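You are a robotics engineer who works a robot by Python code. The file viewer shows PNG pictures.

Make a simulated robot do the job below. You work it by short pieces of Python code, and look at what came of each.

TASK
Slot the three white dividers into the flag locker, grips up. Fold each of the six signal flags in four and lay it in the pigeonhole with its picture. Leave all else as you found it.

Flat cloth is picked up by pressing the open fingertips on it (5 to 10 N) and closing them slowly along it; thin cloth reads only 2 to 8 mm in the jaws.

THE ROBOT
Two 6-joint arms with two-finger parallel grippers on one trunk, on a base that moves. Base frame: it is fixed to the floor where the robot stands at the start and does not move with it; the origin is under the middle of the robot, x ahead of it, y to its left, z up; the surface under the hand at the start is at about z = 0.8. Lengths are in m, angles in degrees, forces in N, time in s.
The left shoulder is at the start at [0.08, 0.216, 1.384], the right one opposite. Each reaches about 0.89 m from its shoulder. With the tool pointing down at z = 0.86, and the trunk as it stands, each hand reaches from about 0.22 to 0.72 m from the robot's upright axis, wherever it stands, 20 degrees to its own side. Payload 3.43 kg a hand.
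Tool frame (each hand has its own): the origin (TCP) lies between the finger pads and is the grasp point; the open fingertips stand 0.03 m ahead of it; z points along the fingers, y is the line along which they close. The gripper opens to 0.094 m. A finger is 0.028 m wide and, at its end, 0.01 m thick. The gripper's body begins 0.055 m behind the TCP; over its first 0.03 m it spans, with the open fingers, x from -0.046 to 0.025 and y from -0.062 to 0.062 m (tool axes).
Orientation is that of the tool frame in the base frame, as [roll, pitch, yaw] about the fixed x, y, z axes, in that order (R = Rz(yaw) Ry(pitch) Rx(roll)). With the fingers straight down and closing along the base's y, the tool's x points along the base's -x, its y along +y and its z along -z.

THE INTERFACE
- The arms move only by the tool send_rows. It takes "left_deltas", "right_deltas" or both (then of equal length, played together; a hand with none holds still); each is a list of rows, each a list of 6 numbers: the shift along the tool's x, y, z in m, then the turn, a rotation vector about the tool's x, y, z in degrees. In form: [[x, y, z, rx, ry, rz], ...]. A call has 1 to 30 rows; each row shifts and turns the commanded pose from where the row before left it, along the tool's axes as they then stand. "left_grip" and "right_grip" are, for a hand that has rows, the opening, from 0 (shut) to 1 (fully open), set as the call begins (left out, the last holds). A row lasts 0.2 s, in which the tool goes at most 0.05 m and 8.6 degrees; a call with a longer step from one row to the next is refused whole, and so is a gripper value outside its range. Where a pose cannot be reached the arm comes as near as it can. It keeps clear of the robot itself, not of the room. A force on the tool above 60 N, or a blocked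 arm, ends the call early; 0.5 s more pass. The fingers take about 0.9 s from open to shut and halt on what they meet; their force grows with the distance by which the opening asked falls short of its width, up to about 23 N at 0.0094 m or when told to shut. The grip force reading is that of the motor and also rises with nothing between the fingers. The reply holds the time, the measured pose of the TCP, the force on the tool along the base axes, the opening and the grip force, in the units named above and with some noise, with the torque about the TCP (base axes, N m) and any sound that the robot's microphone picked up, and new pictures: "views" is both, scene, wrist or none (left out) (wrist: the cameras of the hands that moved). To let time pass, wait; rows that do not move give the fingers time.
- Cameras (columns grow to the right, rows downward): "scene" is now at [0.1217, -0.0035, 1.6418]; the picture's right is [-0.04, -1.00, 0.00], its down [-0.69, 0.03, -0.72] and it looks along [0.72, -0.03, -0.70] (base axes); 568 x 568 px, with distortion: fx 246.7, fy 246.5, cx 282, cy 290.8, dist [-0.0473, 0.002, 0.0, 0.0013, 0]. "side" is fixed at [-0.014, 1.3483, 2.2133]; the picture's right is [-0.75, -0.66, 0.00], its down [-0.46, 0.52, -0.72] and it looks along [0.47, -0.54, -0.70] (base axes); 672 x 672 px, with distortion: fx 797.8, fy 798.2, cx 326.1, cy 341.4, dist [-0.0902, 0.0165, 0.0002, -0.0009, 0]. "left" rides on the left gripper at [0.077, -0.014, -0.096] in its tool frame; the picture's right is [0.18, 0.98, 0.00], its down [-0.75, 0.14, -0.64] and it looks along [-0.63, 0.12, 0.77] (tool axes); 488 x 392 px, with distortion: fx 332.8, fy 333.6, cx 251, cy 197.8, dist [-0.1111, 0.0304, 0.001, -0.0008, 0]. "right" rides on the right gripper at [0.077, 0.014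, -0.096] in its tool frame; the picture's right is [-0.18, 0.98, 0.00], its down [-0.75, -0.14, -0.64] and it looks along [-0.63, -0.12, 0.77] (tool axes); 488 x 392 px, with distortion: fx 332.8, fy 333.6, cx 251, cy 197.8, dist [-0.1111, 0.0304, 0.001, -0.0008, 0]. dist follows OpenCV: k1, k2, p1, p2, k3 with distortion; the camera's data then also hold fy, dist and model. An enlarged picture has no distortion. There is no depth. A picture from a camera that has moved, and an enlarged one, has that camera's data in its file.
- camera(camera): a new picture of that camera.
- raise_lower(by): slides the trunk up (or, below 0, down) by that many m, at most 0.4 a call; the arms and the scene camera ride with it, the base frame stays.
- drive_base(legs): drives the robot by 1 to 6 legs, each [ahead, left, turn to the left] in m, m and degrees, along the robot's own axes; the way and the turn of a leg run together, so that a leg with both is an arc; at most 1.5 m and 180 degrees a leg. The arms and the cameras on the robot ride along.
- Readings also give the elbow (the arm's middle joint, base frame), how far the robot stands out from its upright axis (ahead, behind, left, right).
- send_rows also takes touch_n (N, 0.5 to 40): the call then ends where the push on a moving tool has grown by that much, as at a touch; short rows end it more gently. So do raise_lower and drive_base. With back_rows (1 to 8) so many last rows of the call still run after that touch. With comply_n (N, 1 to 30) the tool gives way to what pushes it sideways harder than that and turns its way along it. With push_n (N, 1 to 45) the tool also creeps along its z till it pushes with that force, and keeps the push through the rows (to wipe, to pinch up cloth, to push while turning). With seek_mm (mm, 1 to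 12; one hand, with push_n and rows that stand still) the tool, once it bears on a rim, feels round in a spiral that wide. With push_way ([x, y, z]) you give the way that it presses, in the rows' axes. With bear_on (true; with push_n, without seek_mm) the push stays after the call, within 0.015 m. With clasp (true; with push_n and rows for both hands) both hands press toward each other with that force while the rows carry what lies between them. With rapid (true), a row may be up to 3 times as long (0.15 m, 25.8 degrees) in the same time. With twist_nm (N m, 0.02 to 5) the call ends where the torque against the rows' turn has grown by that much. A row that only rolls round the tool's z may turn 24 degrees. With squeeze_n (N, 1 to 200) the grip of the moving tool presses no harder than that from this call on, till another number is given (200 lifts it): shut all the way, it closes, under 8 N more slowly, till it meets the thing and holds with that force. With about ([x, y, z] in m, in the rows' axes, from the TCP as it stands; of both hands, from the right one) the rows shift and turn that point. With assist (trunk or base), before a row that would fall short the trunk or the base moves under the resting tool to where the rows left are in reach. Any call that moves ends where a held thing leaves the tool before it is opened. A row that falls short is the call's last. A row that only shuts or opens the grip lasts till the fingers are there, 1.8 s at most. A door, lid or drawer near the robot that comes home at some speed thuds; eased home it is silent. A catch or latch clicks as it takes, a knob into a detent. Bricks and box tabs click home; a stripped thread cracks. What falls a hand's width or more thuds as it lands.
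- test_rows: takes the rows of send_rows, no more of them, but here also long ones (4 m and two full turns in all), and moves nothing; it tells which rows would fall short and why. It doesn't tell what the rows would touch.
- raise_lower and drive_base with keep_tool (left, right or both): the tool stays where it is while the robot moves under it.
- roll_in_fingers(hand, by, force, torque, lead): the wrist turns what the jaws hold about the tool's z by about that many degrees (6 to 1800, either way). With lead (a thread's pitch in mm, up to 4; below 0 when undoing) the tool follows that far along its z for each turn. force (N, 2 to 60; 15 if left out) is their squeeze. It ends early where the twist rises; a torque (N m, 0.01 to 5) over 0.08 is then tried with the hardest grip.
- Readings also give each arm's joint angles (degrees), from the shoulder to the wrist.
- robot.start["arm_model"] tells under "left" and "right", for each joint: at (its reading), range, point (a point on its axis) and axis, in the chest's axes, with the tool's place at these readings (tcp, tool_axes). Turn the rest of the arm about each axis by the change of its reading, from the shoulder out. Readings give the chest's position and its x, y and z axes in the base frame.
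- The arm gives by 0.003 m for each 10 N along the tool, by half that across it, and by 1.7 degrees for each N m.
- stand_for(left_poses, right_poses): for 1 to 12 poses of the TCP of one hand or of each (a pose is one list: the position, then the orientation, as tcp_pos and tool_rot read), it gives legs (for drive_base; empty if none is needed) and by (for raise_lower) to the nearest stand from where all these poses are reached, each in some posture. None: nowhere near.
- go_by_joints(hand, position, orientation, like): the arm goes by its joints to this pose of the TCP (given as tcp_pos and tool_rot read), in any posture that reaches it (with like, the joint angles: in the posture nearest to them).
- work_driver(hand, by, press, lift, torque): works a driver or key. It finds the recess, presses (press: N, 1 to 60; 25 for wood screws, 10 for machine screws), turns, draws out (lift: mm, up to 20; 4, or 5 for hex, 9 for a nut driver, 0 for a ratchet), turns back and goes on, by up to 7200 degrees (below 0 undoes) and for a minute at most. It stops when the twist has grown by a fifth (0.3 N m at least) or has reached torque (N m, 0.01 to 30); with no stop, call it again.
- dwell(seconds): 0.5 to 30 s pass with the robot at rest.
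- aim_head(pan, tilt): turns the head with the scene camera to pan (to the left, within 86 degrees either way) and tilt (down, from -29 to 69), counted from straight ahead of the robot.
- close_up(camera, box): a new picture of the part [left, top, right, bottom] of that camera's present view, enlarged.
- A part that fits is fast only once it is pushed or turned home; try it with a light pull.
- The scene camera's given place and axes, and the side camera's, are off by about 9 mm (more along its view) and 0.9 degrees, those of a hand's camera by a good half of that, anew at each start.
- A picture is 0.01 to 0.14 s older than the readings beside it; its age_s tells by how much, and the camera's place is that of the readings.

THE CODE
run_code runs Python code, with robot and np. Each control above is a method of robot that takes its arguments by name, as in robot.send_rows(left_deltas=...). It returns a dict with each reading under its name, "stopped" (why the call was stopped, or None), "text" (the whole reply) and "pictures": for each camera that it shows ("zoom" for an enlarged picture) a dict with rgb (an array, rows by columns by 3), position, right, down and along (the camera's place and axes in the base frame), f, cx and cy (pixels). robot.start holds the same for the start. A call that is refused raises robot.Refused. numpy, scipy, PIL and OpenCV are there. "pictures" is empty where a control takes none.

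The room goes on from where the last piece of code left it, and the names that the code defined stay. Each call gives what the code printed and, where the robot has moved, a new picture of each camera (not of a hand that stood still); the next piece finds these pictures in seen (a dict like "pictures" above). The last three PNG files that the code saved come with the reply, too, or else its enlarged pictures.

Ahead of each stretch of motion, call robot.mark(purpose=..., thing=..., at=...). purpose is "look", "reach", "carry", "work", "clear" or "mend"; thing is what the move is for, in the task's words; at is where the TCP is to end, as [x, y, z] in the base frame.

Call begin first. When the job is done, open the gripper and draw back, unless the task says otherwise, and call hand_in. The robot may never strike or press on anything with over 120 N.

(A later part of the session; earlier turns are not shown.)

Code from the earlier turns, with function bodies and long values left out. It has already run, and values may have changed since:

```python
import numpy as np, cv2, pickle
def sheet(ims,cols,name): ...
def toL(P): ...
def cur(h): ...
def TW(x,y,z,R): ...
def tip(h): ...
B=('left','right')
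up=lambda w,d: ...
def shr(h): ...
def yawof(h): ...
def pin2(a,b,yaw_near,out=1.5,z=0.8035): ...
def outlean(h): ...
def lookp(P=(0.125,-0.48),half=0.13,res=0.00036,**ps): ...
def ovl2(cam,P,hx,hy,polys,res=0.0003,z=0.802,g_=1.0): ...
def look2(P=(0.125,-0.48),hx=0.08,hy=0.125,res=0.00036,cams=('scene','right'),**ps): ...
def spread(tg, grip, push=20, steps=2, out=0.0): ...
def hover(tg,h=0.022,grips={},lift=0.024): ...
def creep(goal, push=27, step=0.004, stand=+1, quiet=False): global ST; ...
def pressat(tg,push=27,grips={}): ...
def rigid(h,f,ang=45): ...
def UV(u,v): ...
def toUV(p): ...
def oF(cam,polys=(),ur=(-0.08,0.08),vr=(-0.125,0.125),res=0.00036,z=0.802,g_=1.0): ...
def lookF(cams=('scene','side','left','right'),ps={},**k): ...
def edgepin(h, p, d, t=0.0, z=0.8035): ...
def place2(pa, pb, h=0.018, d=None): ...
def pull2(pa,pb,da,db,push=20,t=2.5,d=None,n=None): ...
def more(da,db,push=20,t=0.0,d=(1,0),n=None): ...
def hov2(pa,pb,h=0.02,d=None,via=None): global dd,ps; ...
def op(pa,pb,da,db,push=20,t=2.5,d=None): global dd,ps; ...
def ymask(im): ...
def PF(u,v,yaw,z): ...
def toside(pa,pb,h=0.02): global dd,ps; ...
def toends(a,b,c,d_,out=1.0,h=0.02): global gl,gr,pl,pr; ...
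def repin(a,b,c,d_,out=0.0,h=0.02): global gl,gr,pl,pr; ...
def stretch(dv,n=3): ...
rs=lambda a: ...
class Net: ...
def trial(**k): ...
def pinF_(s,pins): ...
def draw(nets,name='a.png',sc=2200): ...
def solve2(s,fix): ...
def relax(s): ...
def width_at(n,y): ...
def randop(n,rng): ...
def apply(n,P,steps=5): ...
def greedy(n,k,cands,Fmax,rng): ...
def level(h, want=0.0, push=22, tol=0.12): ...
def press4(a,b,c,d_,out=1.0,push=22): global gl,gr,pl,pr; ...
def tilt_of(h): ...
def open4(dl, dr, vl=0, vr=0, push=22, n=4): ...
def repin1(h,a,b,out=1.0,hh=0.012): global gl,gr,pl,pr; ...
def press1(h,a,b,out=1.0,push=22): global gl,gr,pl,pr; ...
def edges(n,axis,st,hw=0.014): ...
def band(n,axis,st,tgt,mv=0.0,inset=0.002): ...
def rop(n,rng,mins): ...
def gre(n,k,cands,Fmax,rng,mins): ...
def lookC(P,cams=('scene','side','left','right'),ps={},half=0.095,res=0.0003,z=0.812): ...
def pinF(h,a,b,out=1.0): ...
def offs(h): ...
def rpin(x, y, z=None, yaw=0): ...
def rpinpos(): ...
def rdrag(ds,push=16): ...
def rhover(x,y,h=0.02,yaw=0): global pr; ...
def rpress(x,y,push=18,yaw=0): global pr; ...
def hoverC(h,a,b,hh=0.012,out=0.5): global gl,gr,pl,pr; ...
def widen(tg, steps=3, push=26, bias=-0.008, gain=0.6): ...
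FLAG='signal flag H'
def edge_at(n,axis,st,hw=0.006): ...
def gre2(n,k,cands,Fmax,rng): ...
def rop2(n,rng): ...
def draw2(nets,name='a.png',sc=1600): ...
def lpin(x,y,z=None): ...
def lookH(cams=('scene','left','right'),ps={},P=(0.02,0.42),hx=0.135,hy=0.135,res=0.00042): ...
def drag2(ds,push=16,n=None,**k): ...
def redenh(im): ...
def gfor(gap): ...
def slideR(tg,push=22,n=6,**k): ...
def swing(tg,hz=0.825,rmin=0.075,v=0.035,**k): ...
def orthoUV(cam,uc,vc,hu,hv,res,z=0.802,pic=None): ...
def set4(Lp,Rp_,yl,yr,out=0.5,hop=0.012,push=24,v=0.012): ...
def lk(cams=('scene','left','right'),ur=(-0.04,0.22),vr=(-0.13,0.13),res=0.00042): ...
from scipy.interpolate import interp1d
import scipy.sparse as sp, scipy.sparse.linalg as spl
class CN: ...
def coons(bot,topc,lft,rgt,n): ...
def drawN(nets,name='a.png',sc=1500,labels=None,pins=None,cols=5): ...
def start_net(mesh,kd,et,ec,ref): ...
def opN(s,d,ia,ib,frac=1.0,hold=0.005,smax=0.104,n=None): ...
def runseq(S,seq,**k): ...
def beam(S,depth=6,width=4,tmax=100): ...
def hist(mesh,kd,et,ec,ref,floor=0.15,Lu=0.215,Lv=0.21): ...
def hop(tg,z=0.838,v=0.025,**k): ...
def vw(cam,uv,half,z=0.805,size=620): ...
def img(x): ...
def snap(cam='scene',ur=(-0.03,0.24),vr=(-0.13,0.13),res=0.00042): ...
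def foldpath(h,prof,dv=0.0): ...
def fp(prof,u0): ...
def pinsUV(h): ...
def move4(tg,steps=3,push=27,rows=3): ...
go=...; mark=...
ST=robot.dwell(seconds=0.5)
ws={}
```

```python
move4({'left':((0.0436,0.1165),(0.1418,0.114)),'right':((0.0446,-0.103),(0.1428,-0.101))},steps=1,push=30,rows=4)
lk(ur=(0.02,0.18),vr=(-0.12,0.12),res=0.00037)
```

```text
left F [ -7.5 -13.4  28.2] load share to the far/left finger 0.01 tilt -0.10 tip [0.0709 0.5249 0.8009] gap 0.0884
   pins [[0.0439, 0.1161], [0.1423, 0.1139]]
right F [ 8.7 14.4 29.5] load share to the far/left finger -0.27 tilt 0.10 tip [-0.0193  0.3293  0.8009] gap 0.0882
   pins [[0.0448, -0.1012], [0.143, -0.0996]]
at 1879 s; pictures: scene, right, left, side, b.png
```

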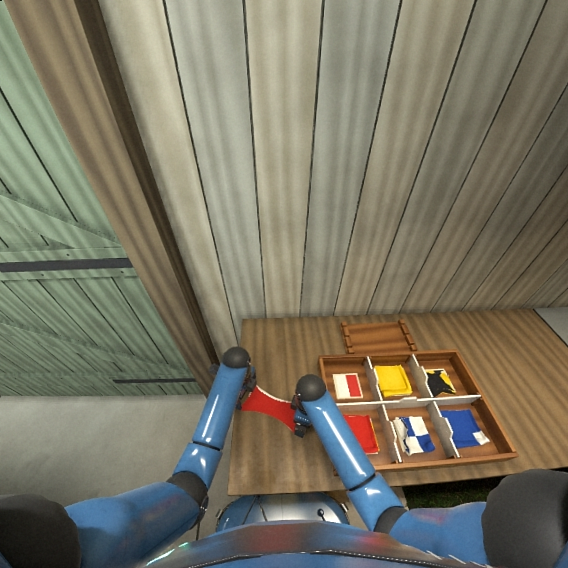

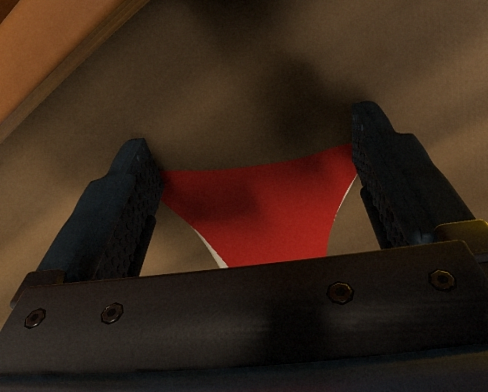

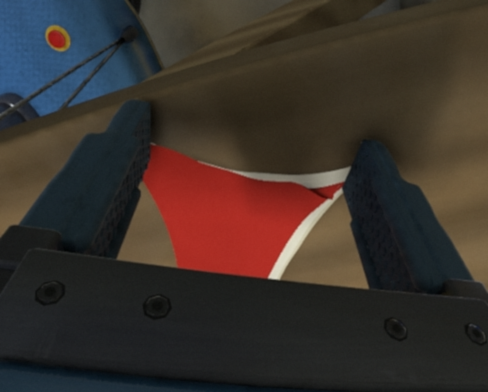

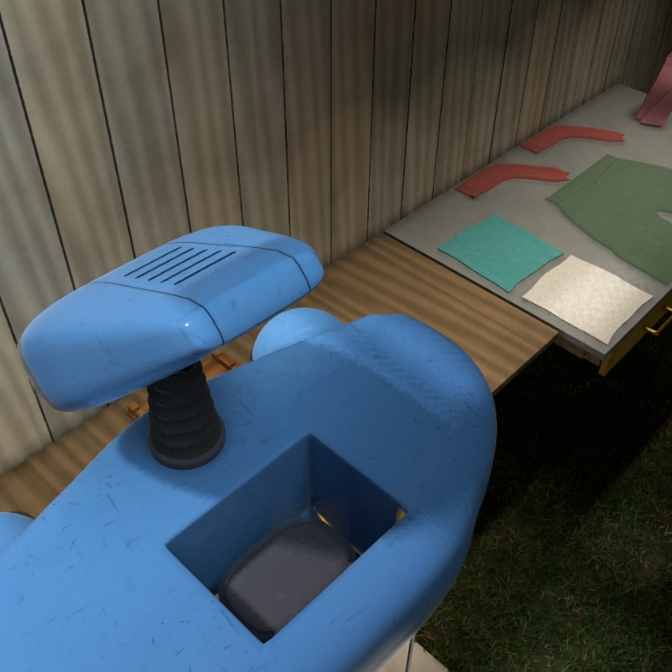

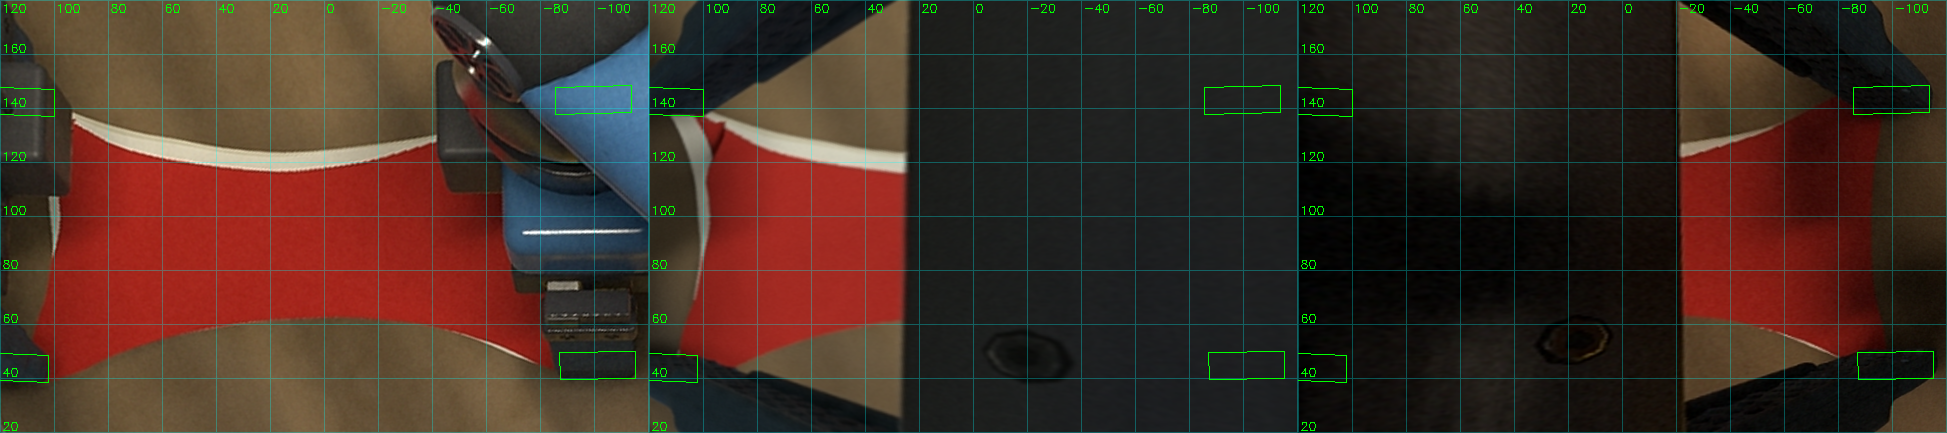

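```python
ws={}
for h,pp_,yn in (('left',((0.057,0.060),(0.122,0.060)),-115),('right',((0.058,-0.046),(0.127,-0.046)),65)):
    w,g,y=pin2(UV(*pp_[0]),UV(*pp_[1]),yn,out=0.0,z=0.836); t=tip(h); c=UV(*np.mean(pp_,0)); m_=t[:2]+(c-t[:2])*0.2
    ws[h]=[TW(m_[0],m_[1],t[2]+0.024,cur(h)[1]),w]; ws[h+'g']=g
mark('reach',FLAG,toL(ws['left'][-1][0]))
go({h:[ws[h][0]] for h in B},n=2,quiet=True)
for h in B: ws[h]=[up(ws[h][1],-0.017)]
go({h:ws[h] for h in B},v=0.016,quiet=True,left_grip=ws['leftg'],right_grip=ws['rightg'])
print([(tip(h),pinsUV(h)) for h in B])
lk(ur=(0.02,0.17),vr=(-0.115,0.125),res=0.00037)
```

```text
[(array([0.0578, 0.5042, 0.8146]), (array([0.0575, 0.0905]), array([0.1223, 0.0909]))), (array([-0.0117,  0.351 ,  0.81  ]), (array([ 0.0546, -0.0774]), array([ 0.1288, -0.0776])))]
at 1882 s; pictures: scene, right, left, side, b.png
```

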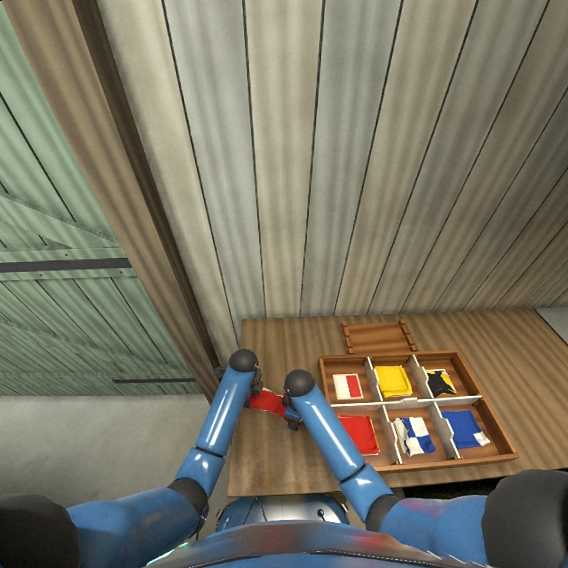

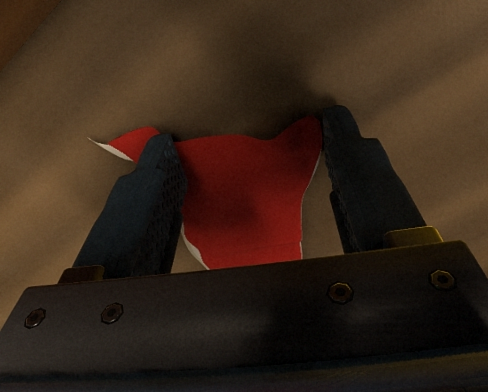

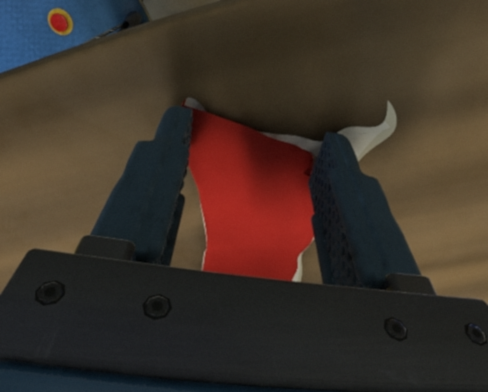

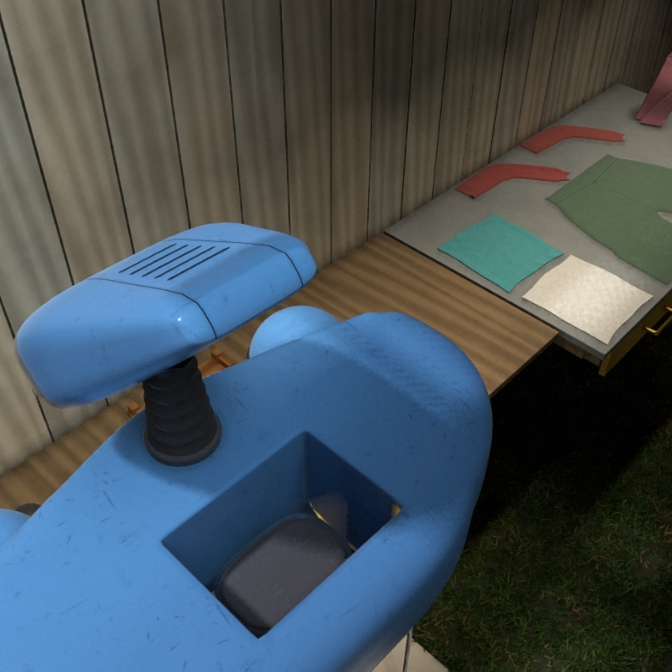

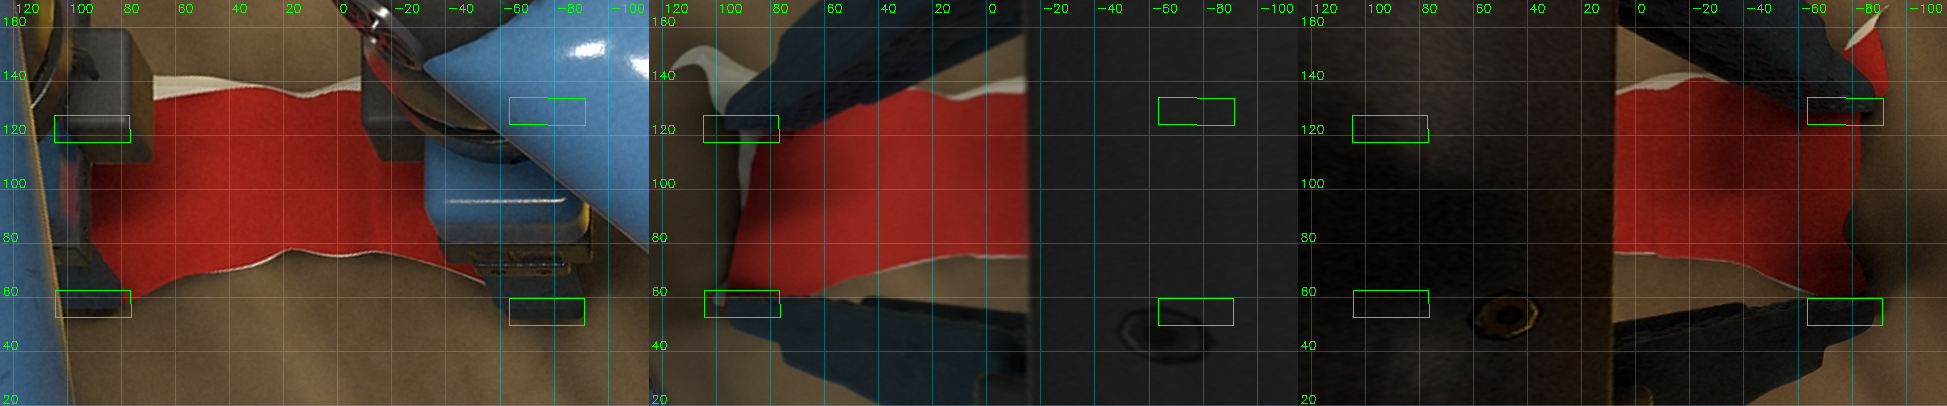

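```python
print(ST['stopped']); print(ST['text'])
r=robot.dwell(seconds=0.5); ST=r; print([(tip(h),pinsUV(h)) for h in B])
```

```text
stopped in row 5 (left hand): the arm was blocked; the commanded pose is now the measured one
time_s: 1882.1
left_tcp_pos: [0.8739, 1.1245, 0.8446]
left_tool_rot: [-179.6, -1.0, 62.2]
left_ft_force: [2.6, 1.7, -1.9]
left_moment: [-0.27, 0.4, -0.14]
left_finger_gap: 0.0548
left_grasp_force: 0.1
left_joint angles: [-18.8, 5.3, 0.0, 93.3, -1.0, -98.8, -96.2]
left_elbow: [0.577, 1.24, 1.039]
right_tcp_pos: [0.797, 0.9765, 0.84]
right_tool_rot: [179.4, -1.7, -118.3]
right_ft_force: [0.8, -2.2, 0.6]
right_moment: [0.26, 0.05, -0.11]
right_finger_gap: 0.0642
right_grasp_force: 12.6
right_joint angles: [-28.0, -1.8, 0.0, 100.6, -0.6, -100.5, -36.8]
right_elbow: [0.512, 0.846, 1.033]
left joints allow a turn about the tool's z of: [70.0, -260.0]
right joints allow a turn about the tool's z of: [210.0, -130.0]
trunk travel left (down, up): [-0.728, 0.112]
robot x, y, heading: [0.4174, 1.0543, -3.0]
stands out: [0.5, 0.36, 0.34, 0.34]
chest position: [0.4202, 1.0544, 1.3962]
chest axes: [[0.9986, -0.0521, -0.0002], [0.0521, 0.9986, 0.0001], [0.0002, -0.0001, 1.0]]
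head pan, tilt: [-2.2, 44.0]
stops so far: 1
stopped in row 5 (left hand): the arm was blocked; the commanded pose is now the measured one
[(array([0.0584, 0.5061, 0.814 ]), (array([0.0573, 0.0929]), array([0.1221, 0.0925]))), (array([-0.0105,  0.3507,  0.8117]), (array([ 0.0585, -0.0776]), array([ 0.1273, -0.077 ])))]
at 1883 s; pictures: scene, right, side
```

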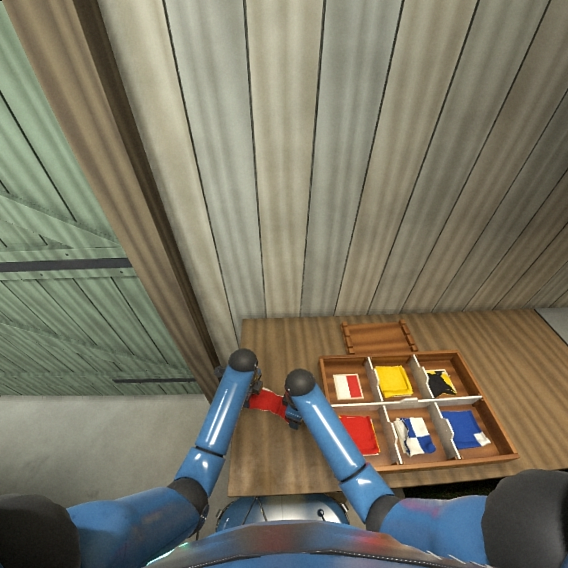

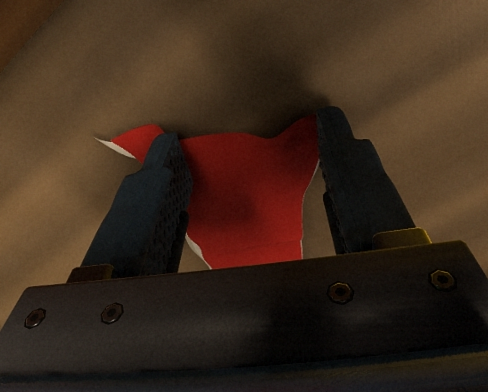

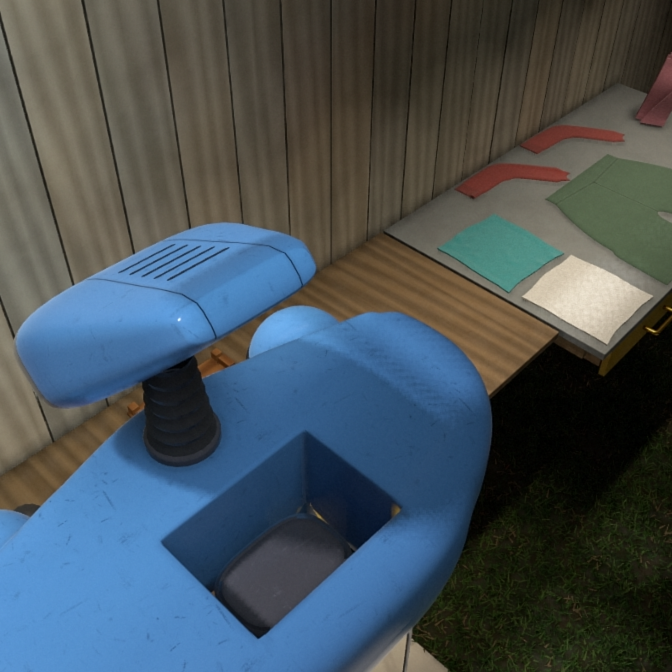

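```python
set4(((0.0685,0.0605),(0.134,0.0605)),((0.0705,-0.046),(0.139,-0.046)),-115,65,out=0.0,push=26,hop=0.012,v=0.007)
print([pinsUV(h) for h in B])
lk(ur=(0.03,0.18),vr=(-0.115,0.125),res=0.00037)
```

```text
left gap 0.0555 yaw -115.0
right gap 0.0585 yaw 65.0
None [('left', [-0.6, 1.6, -0.4]), ('right', [2.0, -0.2, -0.6])]
left F [-0.6  5.6 26.9] load share to the far/left finger -0.38 tilt -0.00 tip [0.0553 0.4713 0.801 ] gap 0.0548
right F [ 3.7 -5.5 26.2] load share to the far/left finger -1.02 tilt 0.10 tip [0.0117 0.3729 0.8011] gap 0.0588
[(array([0.0691, 0.0597]), array([0.1339, 0.0599])), (array([ 0.0692, -0.0476]), array([ 0.138 , -0.0479]))]
at 1887 s; pictures: scene, right, left, side, b.png
```

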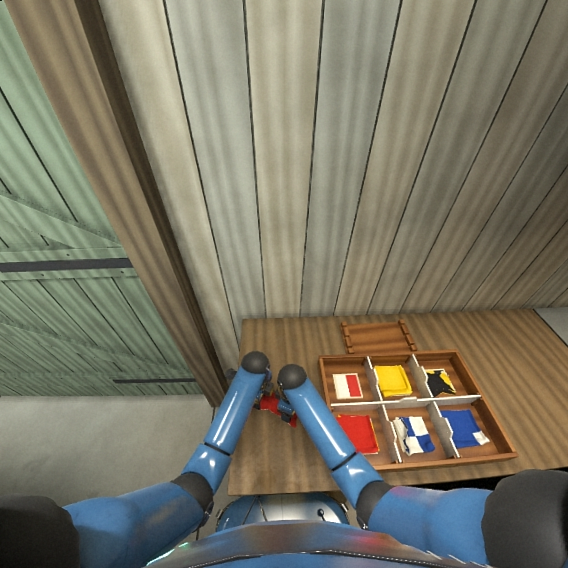

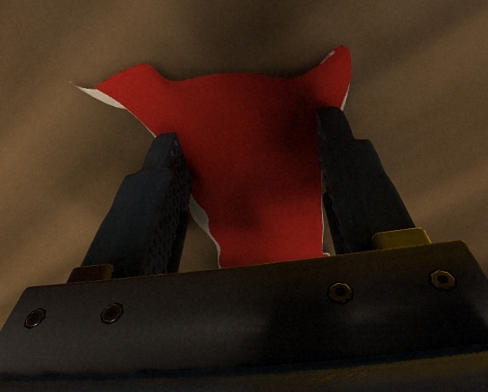

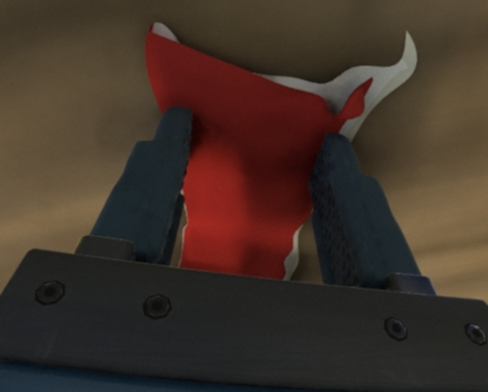

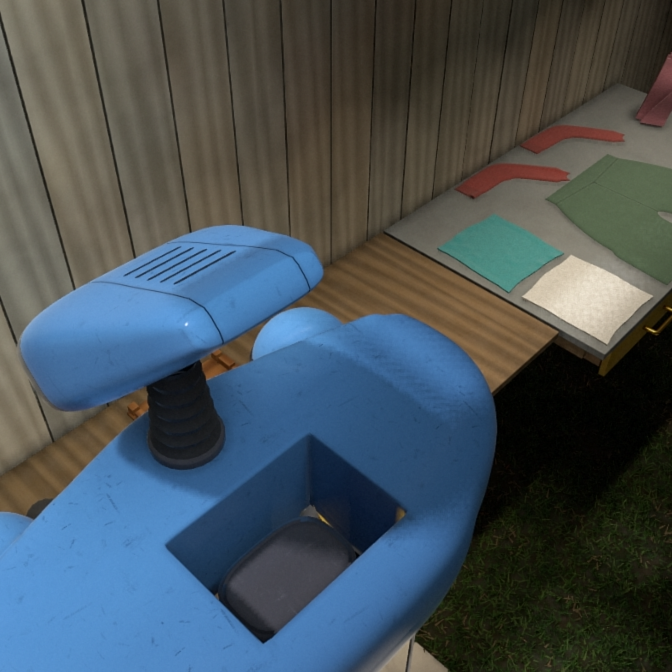

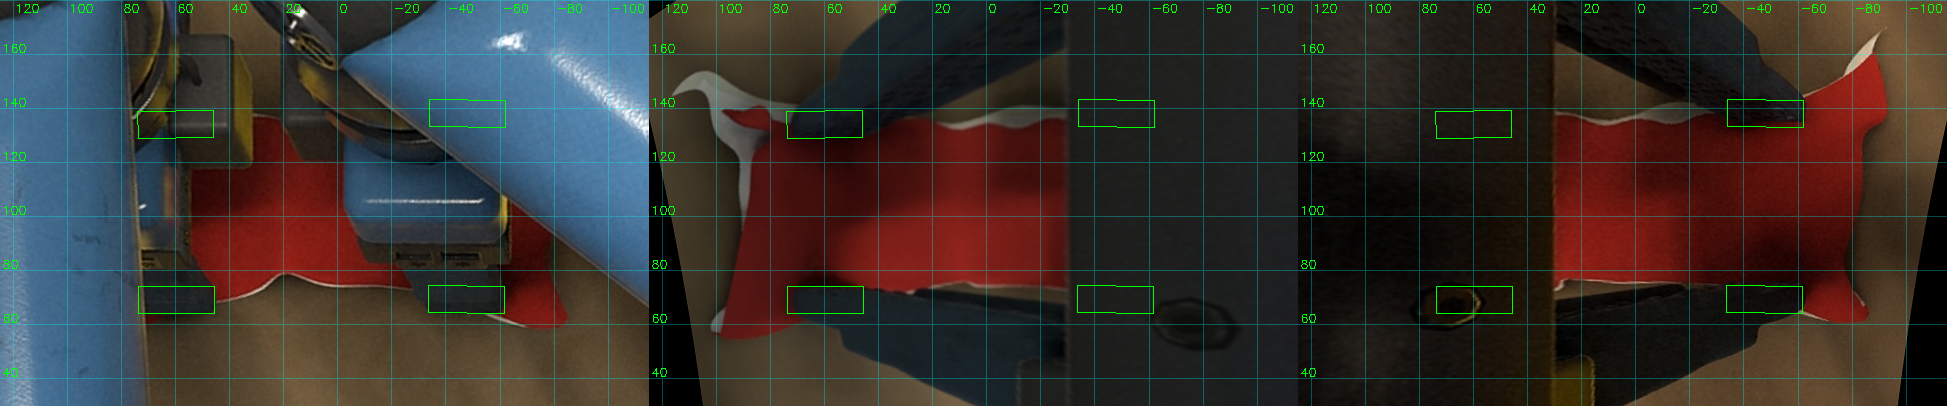

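```python
widen({'left':(0,0,0.001),'right':(0,0,-0.001)},steps=1,push=27,bias=0.0)
widen({'left':(0.026,0,0.002),'right':(0.024,0,-0.002)},steps=3,push=28,bias=0.0)
print([pinsUV(h) for h in B])
lk(ur=(0.02,0.18),vr=(-0.115,0.125),res=0.00037)
```

```text
left F [-4.6  2.9 28.8] off -0.008 tilt -0.10 [0.0553 0.4714 0.801 ] 0.0548
right F [ 3.2 -2.2 23.4] off -0.025 tilt -0.00 [0.0117 0.3728 0.8011] 0.0588
left F [ 2.5  0.5 27.9] off -0.006 tilt -0.10 [0.0557 0.4715 0.801 ] 0.0638
right F [ 4.4 -0.1 23.1] off -0.006 tilt -0.00 [0.0094 0.3736 0.8011] 0.0668
left F [ 4.3 -2.5 28.7] off -0.009 tilt 0.00 [0.0523 0.4731 0.8009] 0.0708
right F [ 5.3  0.7 27.2] off -0.007 tilt 0.00 [0.0065 0.375  0.801 ] 0.0748
left F [ 2.6 -3.3 26.4] off -0.013 tilt -0.00 [0.0478 0.4756 0.8009] 0.0798
right F [ 4.9  0.8 26.6] off 0.013 tilt 0.70 [0.0027 0.3769 0.8005] 0.084
[(array([0.048 , 0.0603]), array([0.1378, 0.0607])), (array([ 0.0467, -0.0478]), array([ 0.1407, -0.0482]))]
at 1891 s; pictures: scene, right, left, side, b.png
```

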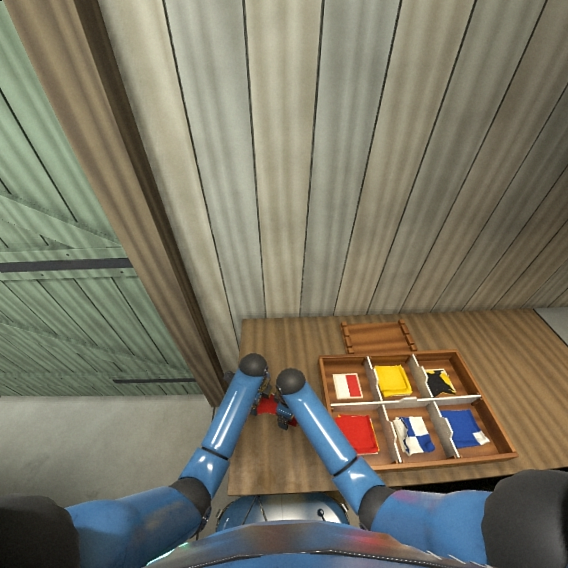

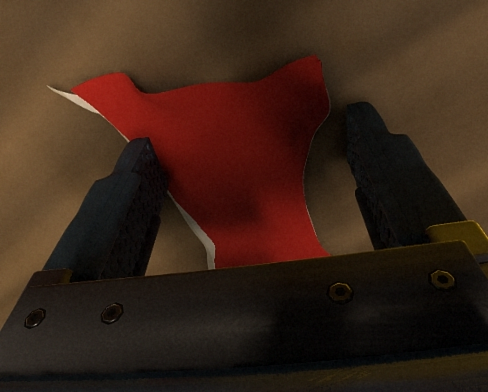

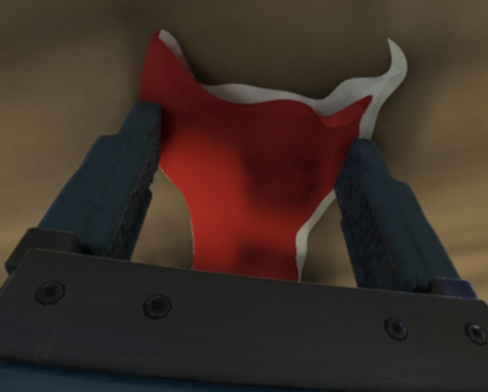

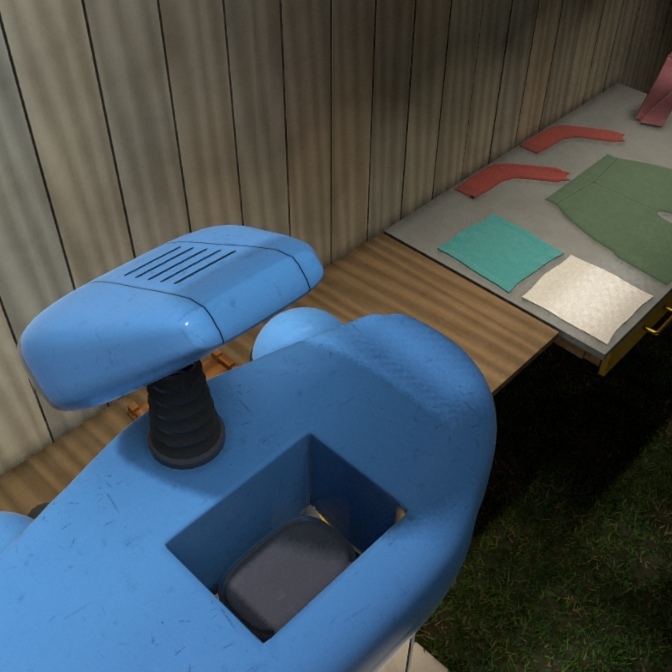

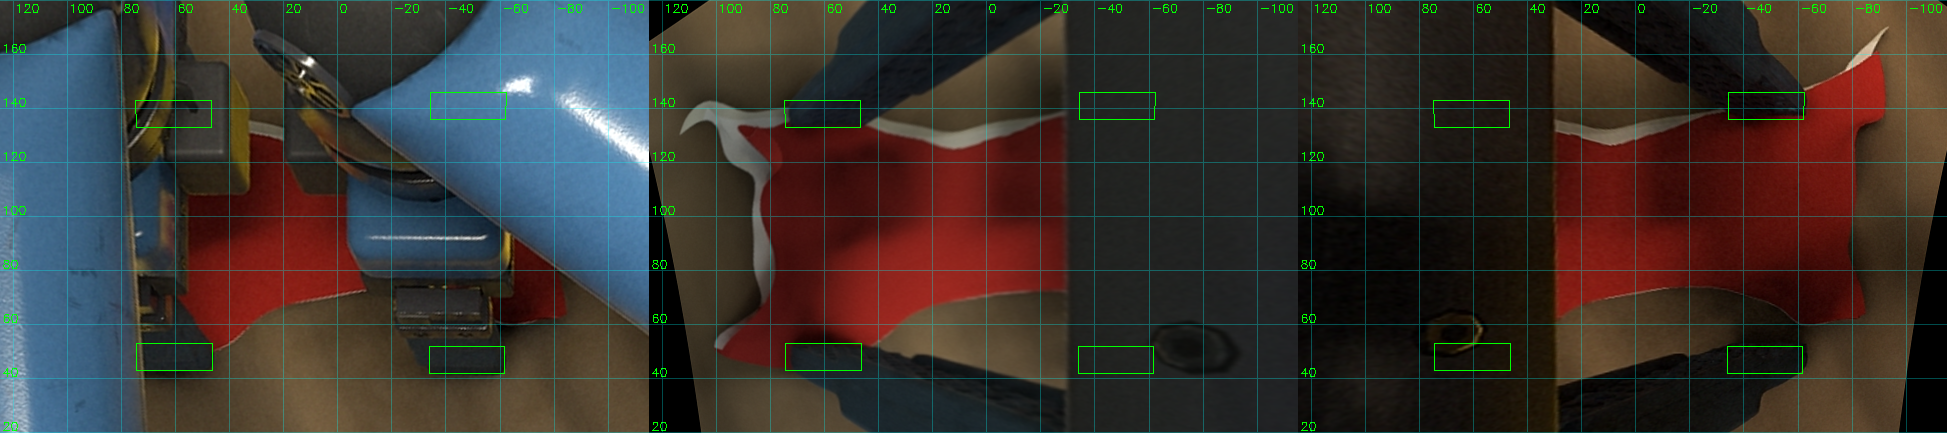

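```python
def lift1(h,d=0.024):
    t=tip(h); mark('mend',FLAG,(t[0],t[1],0.845))
    go({h:[TW(t[0],t[1],t[2]+d,cur(h)[1])]},n=2,pad=1,quiet=True); print(h,'lifted',tip(h),ST['stopped'])
lift1('right')
set4(None,((0.0735,-0.047),(0.1395,-0.047)),-115,65,out=0.0,push=26,hop=0.011,v=0.007)
widen({'right':(0,0,-0.001)},steps=1,push=27,bias=-0.004)
print([pinsUV(h) for h in B])
lk(ur=(0.02,0.18),vr=(-0.115,0.125),res=0.00037)
```

```text
right lifted [0.0013 0.3755 0.8123] None
right gap 0.056 yaw 65.0
None [('right', [0.9, 0.1, 0.6])]
right F [-3.8 -1.4 25.7] load share to the far/left finger -0.28 tilt -0.10 tip [0.0146 0.372  0.8011] gap 0.0556
right F [-1.8 -2.1 27.3] off -0.014 tilt -0.10 [0.0145 0.372  0.8011] 0.0556
[(array([0.0476, 0.0603]), array([0.1378, 0.0607])), (array([ 0.0737, -0.0474]), array([ 0.1393, -0.0475]))]
at 1896 s; pictures: scene, right, side, b.png
```

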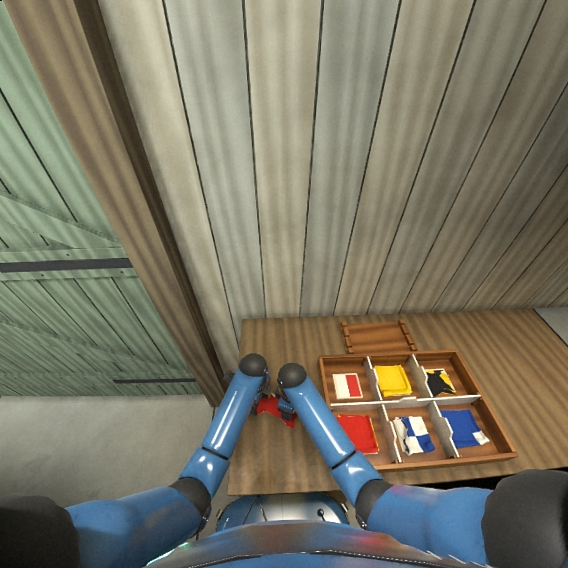

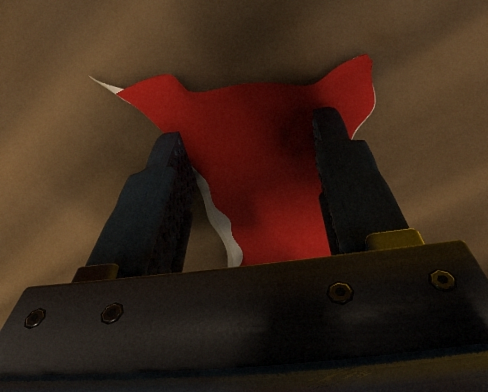

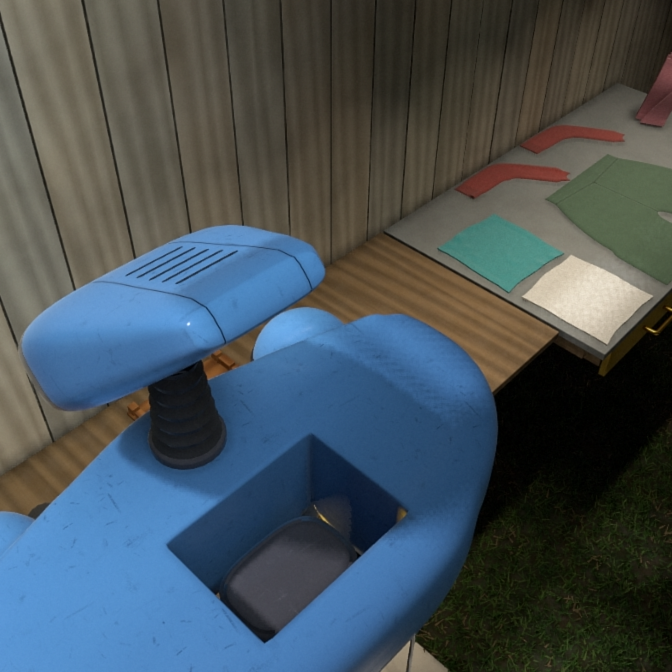

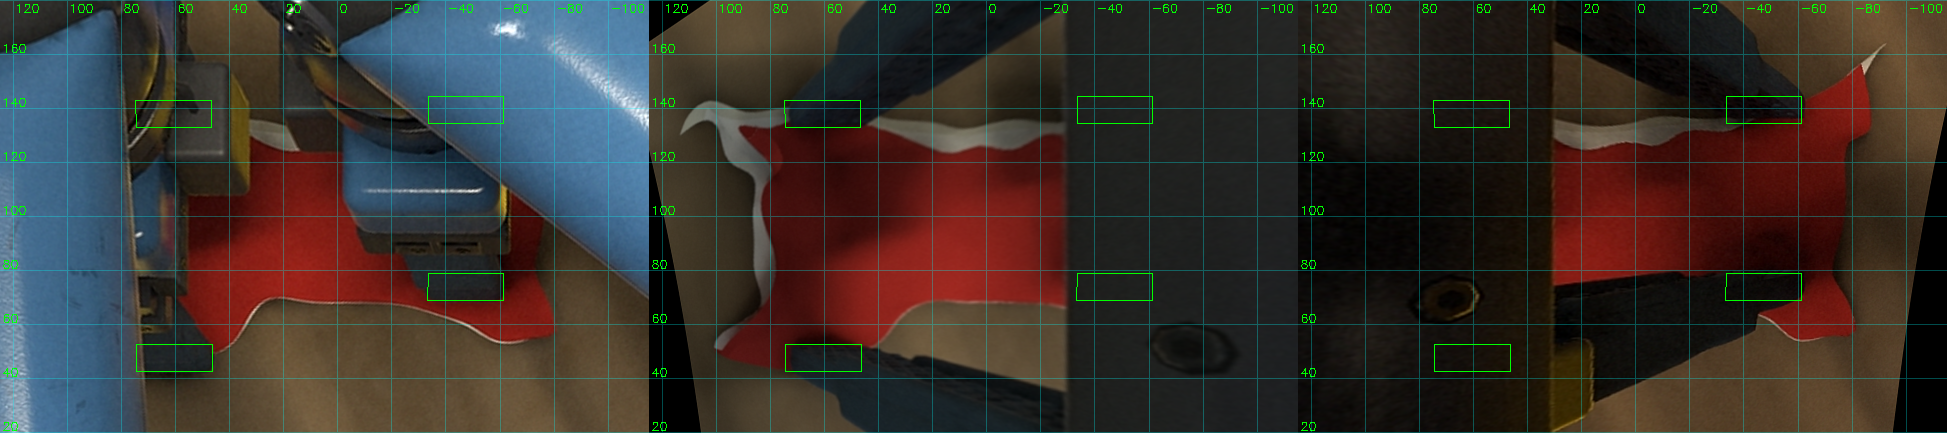

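```python
lift1('right',0.022)
set4(None,((0.0675,-0.047),(0.1335,-0.047)),-115,65,out=0.0,push=26,hop=0.009,v=0.007)
widen({'left':(0,0,0.0),'right':(0,0,-0.001)},steps=1,push=27,bias=-0.004)
widen({'left':(0.005,0.0,0.002),'right':(0.016,0.005,-0.003)},steps=2,push=29,bias=-0.004)
print([pinsUV(h) for h in B])
lk(ur=(0.02,0.18),vr=(-0.115,0.125),res=0.00037)
```

```text
right lifted [0.0136 0.371  0.8125] None
right gap 0.056 yaw 65.0
None [('right', [1.2, 0.3, 0.2])]
right F [-2.2 -2.5 26.7] load share to the far/left finger -0.14 tilt -0.00 tip [0.0099 0.3749 0.8011] gap 0.0556
left F [ 1.9 -2.3 26.3] off -0.002 tilt -0.10 [0.0475 0.4758 0.8009] 0.0802
right F [-2.4 -0.5 25.6] off -0.004 tilt -0.00 [0.01   0.3749 0.8011] 0.0558
left F [-0.  -3.3 28.6] off 0.009 tilt -0.10 [0.0473 0.476  0.8009] 0.0812
right F [ 6.1 -0.8 27.9] off -0.018 tilt 0.10 [0.0101 0.3748 0.8011] 0.0656
left F [ 1.6 -7.  29.5] off -0.007 tilt -0.10 [0.0465 0.4771 0.8009] 0.084
right F [ 5.8  0.6 29.1] off -0.015 tilt -0.00 [0.0077 0.3758 0.8011] 0.0758
[(array([0.0442, 0.0611]), array([0.1382, 0.0616])), (array([ 0.0559, -0.0472]), array([ 0.1417, -0.0465]))]
at 1902 s; pictures: scene, right, left, side, b.png
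```

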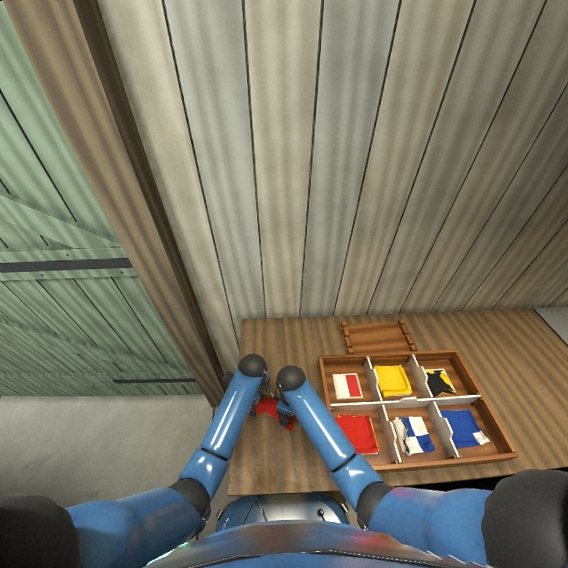

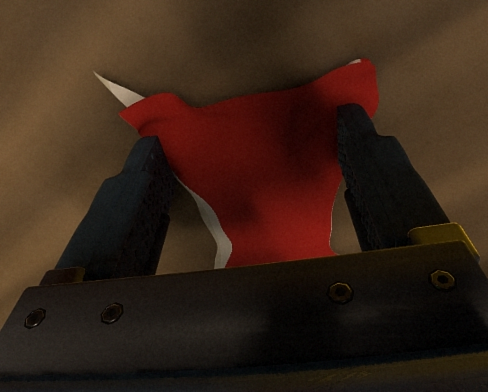

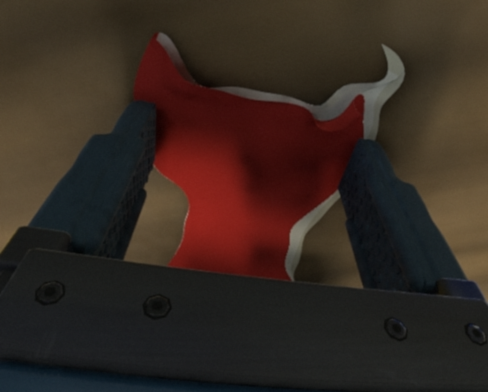

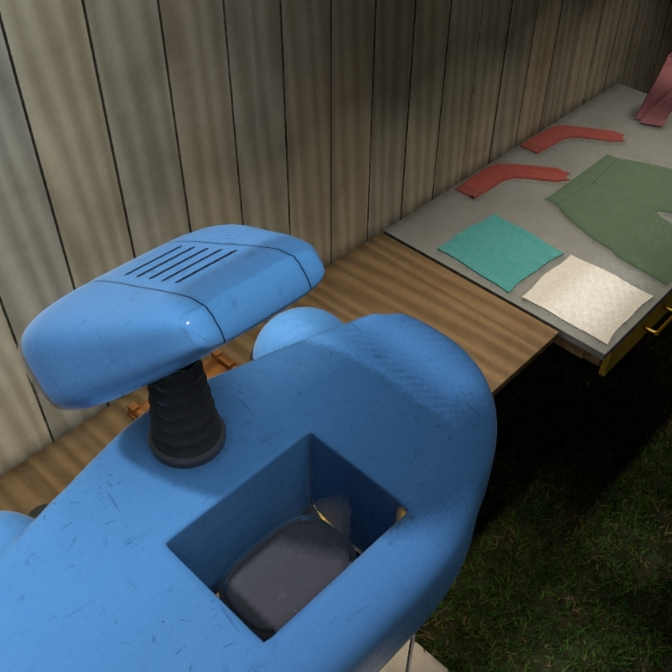

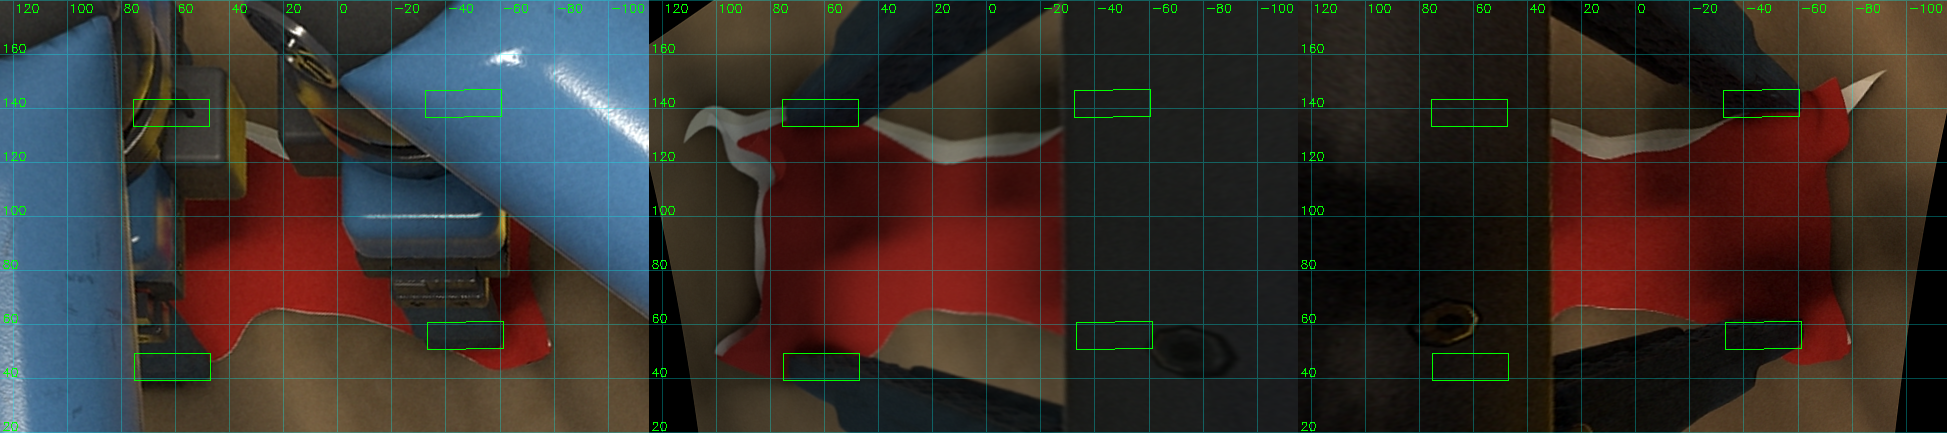

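```python
class HN(CN):
    def __init__(s,P,mesh='both',et=0.1,ec=0.1,kd=1.0,ref='L0',Lu=0.11,Lv=0.21,floor=0.15):
        nu,nv=P.shape[:2]; s.nu,s.nv=nu,nv; s.n=nv; s.P=P.reshape(-1,2).copy(); I=np.arange(nu*nv).reshape(nu,nv); s.I=I; s.Lu,s.Lv=Lu,Lv
        X0=np.stack(np.meshgrid(np.linspace(0,Lu,nu),np.linspace(0,Lv,nv),indexing='ij'),-1).reshape(-1,2)
        E=[np.stack([I[:-1].ravel(),I[1:].ravel()],1),np.stack([I[:,:-1].ravel(),I[:,1:].ravel()],1)]; s.ns=len(E[0])+len(E[1])
        k=[np.ones(len(E[0])),np.ones(len(E[1]))]
        d1=np.stack([I[:-1,:-1].ravel(),I[1:,1:].ravel()],1); d2=np.stack([I[:-1,1:].ravel(),I[1:,:-1].ravel()],1)
        E+=[d1,d2]; k+=[np.full(len(d1),kd)]*2
        s.E=np.vstack(E); s.k=np.concatenate(k); s.L0=np.linalg.norm(X0[s.E[:,0]]-X0[s.E[:,1]],axis=1)
        s.l0=np.minimum(s.len(s.P),s.L0); s.et,s.ec,s.ref,s.floor=et,ec,ref,floor
        m_=len(s.E); s.A=sp.csr_matrix((np.r_[np.ones(m_),-np.ones(m_)],(np.r_[np.arange(m_),np.arange(m_)],np.r_[s.E[:,1],s.E[:,0]])),shape=(m_,nu*nv)); s.AT=s.A.T.tocsr()
    def G(s): return s.P.reshape(s.nu,s.nv,2)
    def pin(s,c,along='v',hl=0.0145,hw=0.006):
        h=(hw,hl) if along=='v' else (hl,hw)
        sel=np.where((np.abs(s.P[:,0]-c[0])<h[0])&(np.abs(s.P[:,1]-c[1])<h[1]))[0]
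        return sel if len(sel) else s.nearest(c)
    def op(s,cs,ts,along='v',n=8):
        return s.pull([(s.pin(c,along),np.array(t)-np.array(c)) for c,t in zip(cs,ts)],n=n)
def coons2(bot,topc,lft,rgt,nu,nv):
    def rs_(c,n):
        c=np.array(c,float)*1e-3; return interp1d(np.linspace(0,1,len(c)),c,axis=0)(np.linspace(0,1,n))
    b,t,l,r=rs_(bot,nv),rs_(topc,nv),rs_(lft,nu),rs_(rgt,nu); s_=np.linspace(0,1,nu)[:,None,None]; w=np.linspace(0,1,nv)[None,:,None]
    return (1-s_)*b[None]+s_*t[None]+(1-w)*r[:,None]+w*l[:,None]-((1-s_)*((1-w)*b[0]+w*b[-1])+s_*((1-w)*t[0]+w*t[-1]))
def drawH(nets,labels,name='a.png',sc=1700,cols=4):
    ims=[]
    for s,lb in zip(nets,labels):
        im=np.full((270,450,3),255,np.uint8); c=s.P.mean(0); q=np.stack([225-(s.P[:,1]-c[1])*sc,145-(s.P[:,0]-c[0])*sc],-1).astype(int)
        for (a_,b_),l,L in list(zip(s.E,s.l0,s.L0))[:s.ns]:
            x=l/L; cv2.line(im,tuple(map(int,q[a_])),tuple(map(int,q[b_])),(int(255*min(1,2*(1-x))),int(170*x),0),1)
        cv2.putText(im,'%.0f %s'%(s.area(),lb),(5,16),0,0.45,(0,0,0)); ims.append(im)
    sheet(ims,min(cols,len(ims)),name)
GH=coons2([(51,-56),(52,-38),(56,-18),(59,3),(60,25),(58,48),(49,71)],[(137,-68),(131,-42),(129,-18),(132,5),(132,28),(133,52),(135,78)],[(49,71),(92,73),(135,78)],[(51,-56),(92,-64),(137,-68)],7,13)
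res=[];lab=[]
for kd,et,ec,ref in [(0.5,0.08,0.015,'L0'),(0.5,0.08,0.03,'L0'),(1,0.08,0.03,'L0'),(0.5,0.1,0.03,'l0')]:
    s=HN(GH,'both',et,ec,kd,ref)
    F=s.op([(0.0525,0.0755),(0.1285,0.080),(0.055,-0.058),(0.130,-0.065)],[(0.044,0.116),(0.142,0.114),(0.045,-0.101),(0.143,-0.0996)],n=12); G=s.G()
    w1=(G[-1,6,0]-G[0,6,0])*1e3; l1=(G[3,-1,1]-G[3,0,1])*1e3; res.append(s.copy()); lab.append(str((kd,et,ec,ref)))
    s.relax(); G=s.G(); w2=(G[-1,6,0]-G[0,6,0])*1e3; l2=(G[3,-1,1]-G[3,0,1])*1e3; res.append(s.copy()); lab.append('released')
    s.P+=np.array([0.105,0.005])-G[3,6]
    s.op([(0.069,0.06),(0.134,0.06),(0.0725,-0.047),(0.139,-0.047)],[(0.047,0.061),(0.141,0.061),(0.059,-0.047),(0.145,-0.047)]); G=s.G()
    print((kd,et,ec,ref),'waist %.0f (57) len %.0f (186) | released %.0f (59) %.0f (170) | op7 %.0f (60) %.0f (155)'%(w1,l1,w2,l2,(G[-1,6,0]-G[0,6,0])*1e3,(G[3,-1,1]-G[3,0,1])*1e3),np.round(F,1))
    res.append(s.copy()); lab.append('op7')
drawH(res,lab,cols=3)
```

```text
(0.5, 0.08, 0.015, 'L0') waist 55 (57) len 176 (186) | released 55 (59) 164 (170) | op7 57 (60) 158 (155) [8.5 8.3 9.2 9. ]
(0.5, 0.08, 0.03, 'L0') waist 62 (57) len 176 (186) | released 63 (59) 163 (170) | op7 64 (60) 161 (155) [8.2 8.1 8.7 8.8]
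(1, 0.08, 0.03, 'L0') waist 50 (57) len 178 (186) | released 51 (59) 166 (170) | op7 53 (60) 155 (155) [12.  11.8 12.9 12.7]
(0.5, 0.1, 0.03, 'l0') waist 57 (57) len 174 (186) | released 59 (59) 161 (170) | op7 59 (60) 158 (155) [8.2 8.2 8.7 8.8]
at 1902 s; pictures: a.png
```

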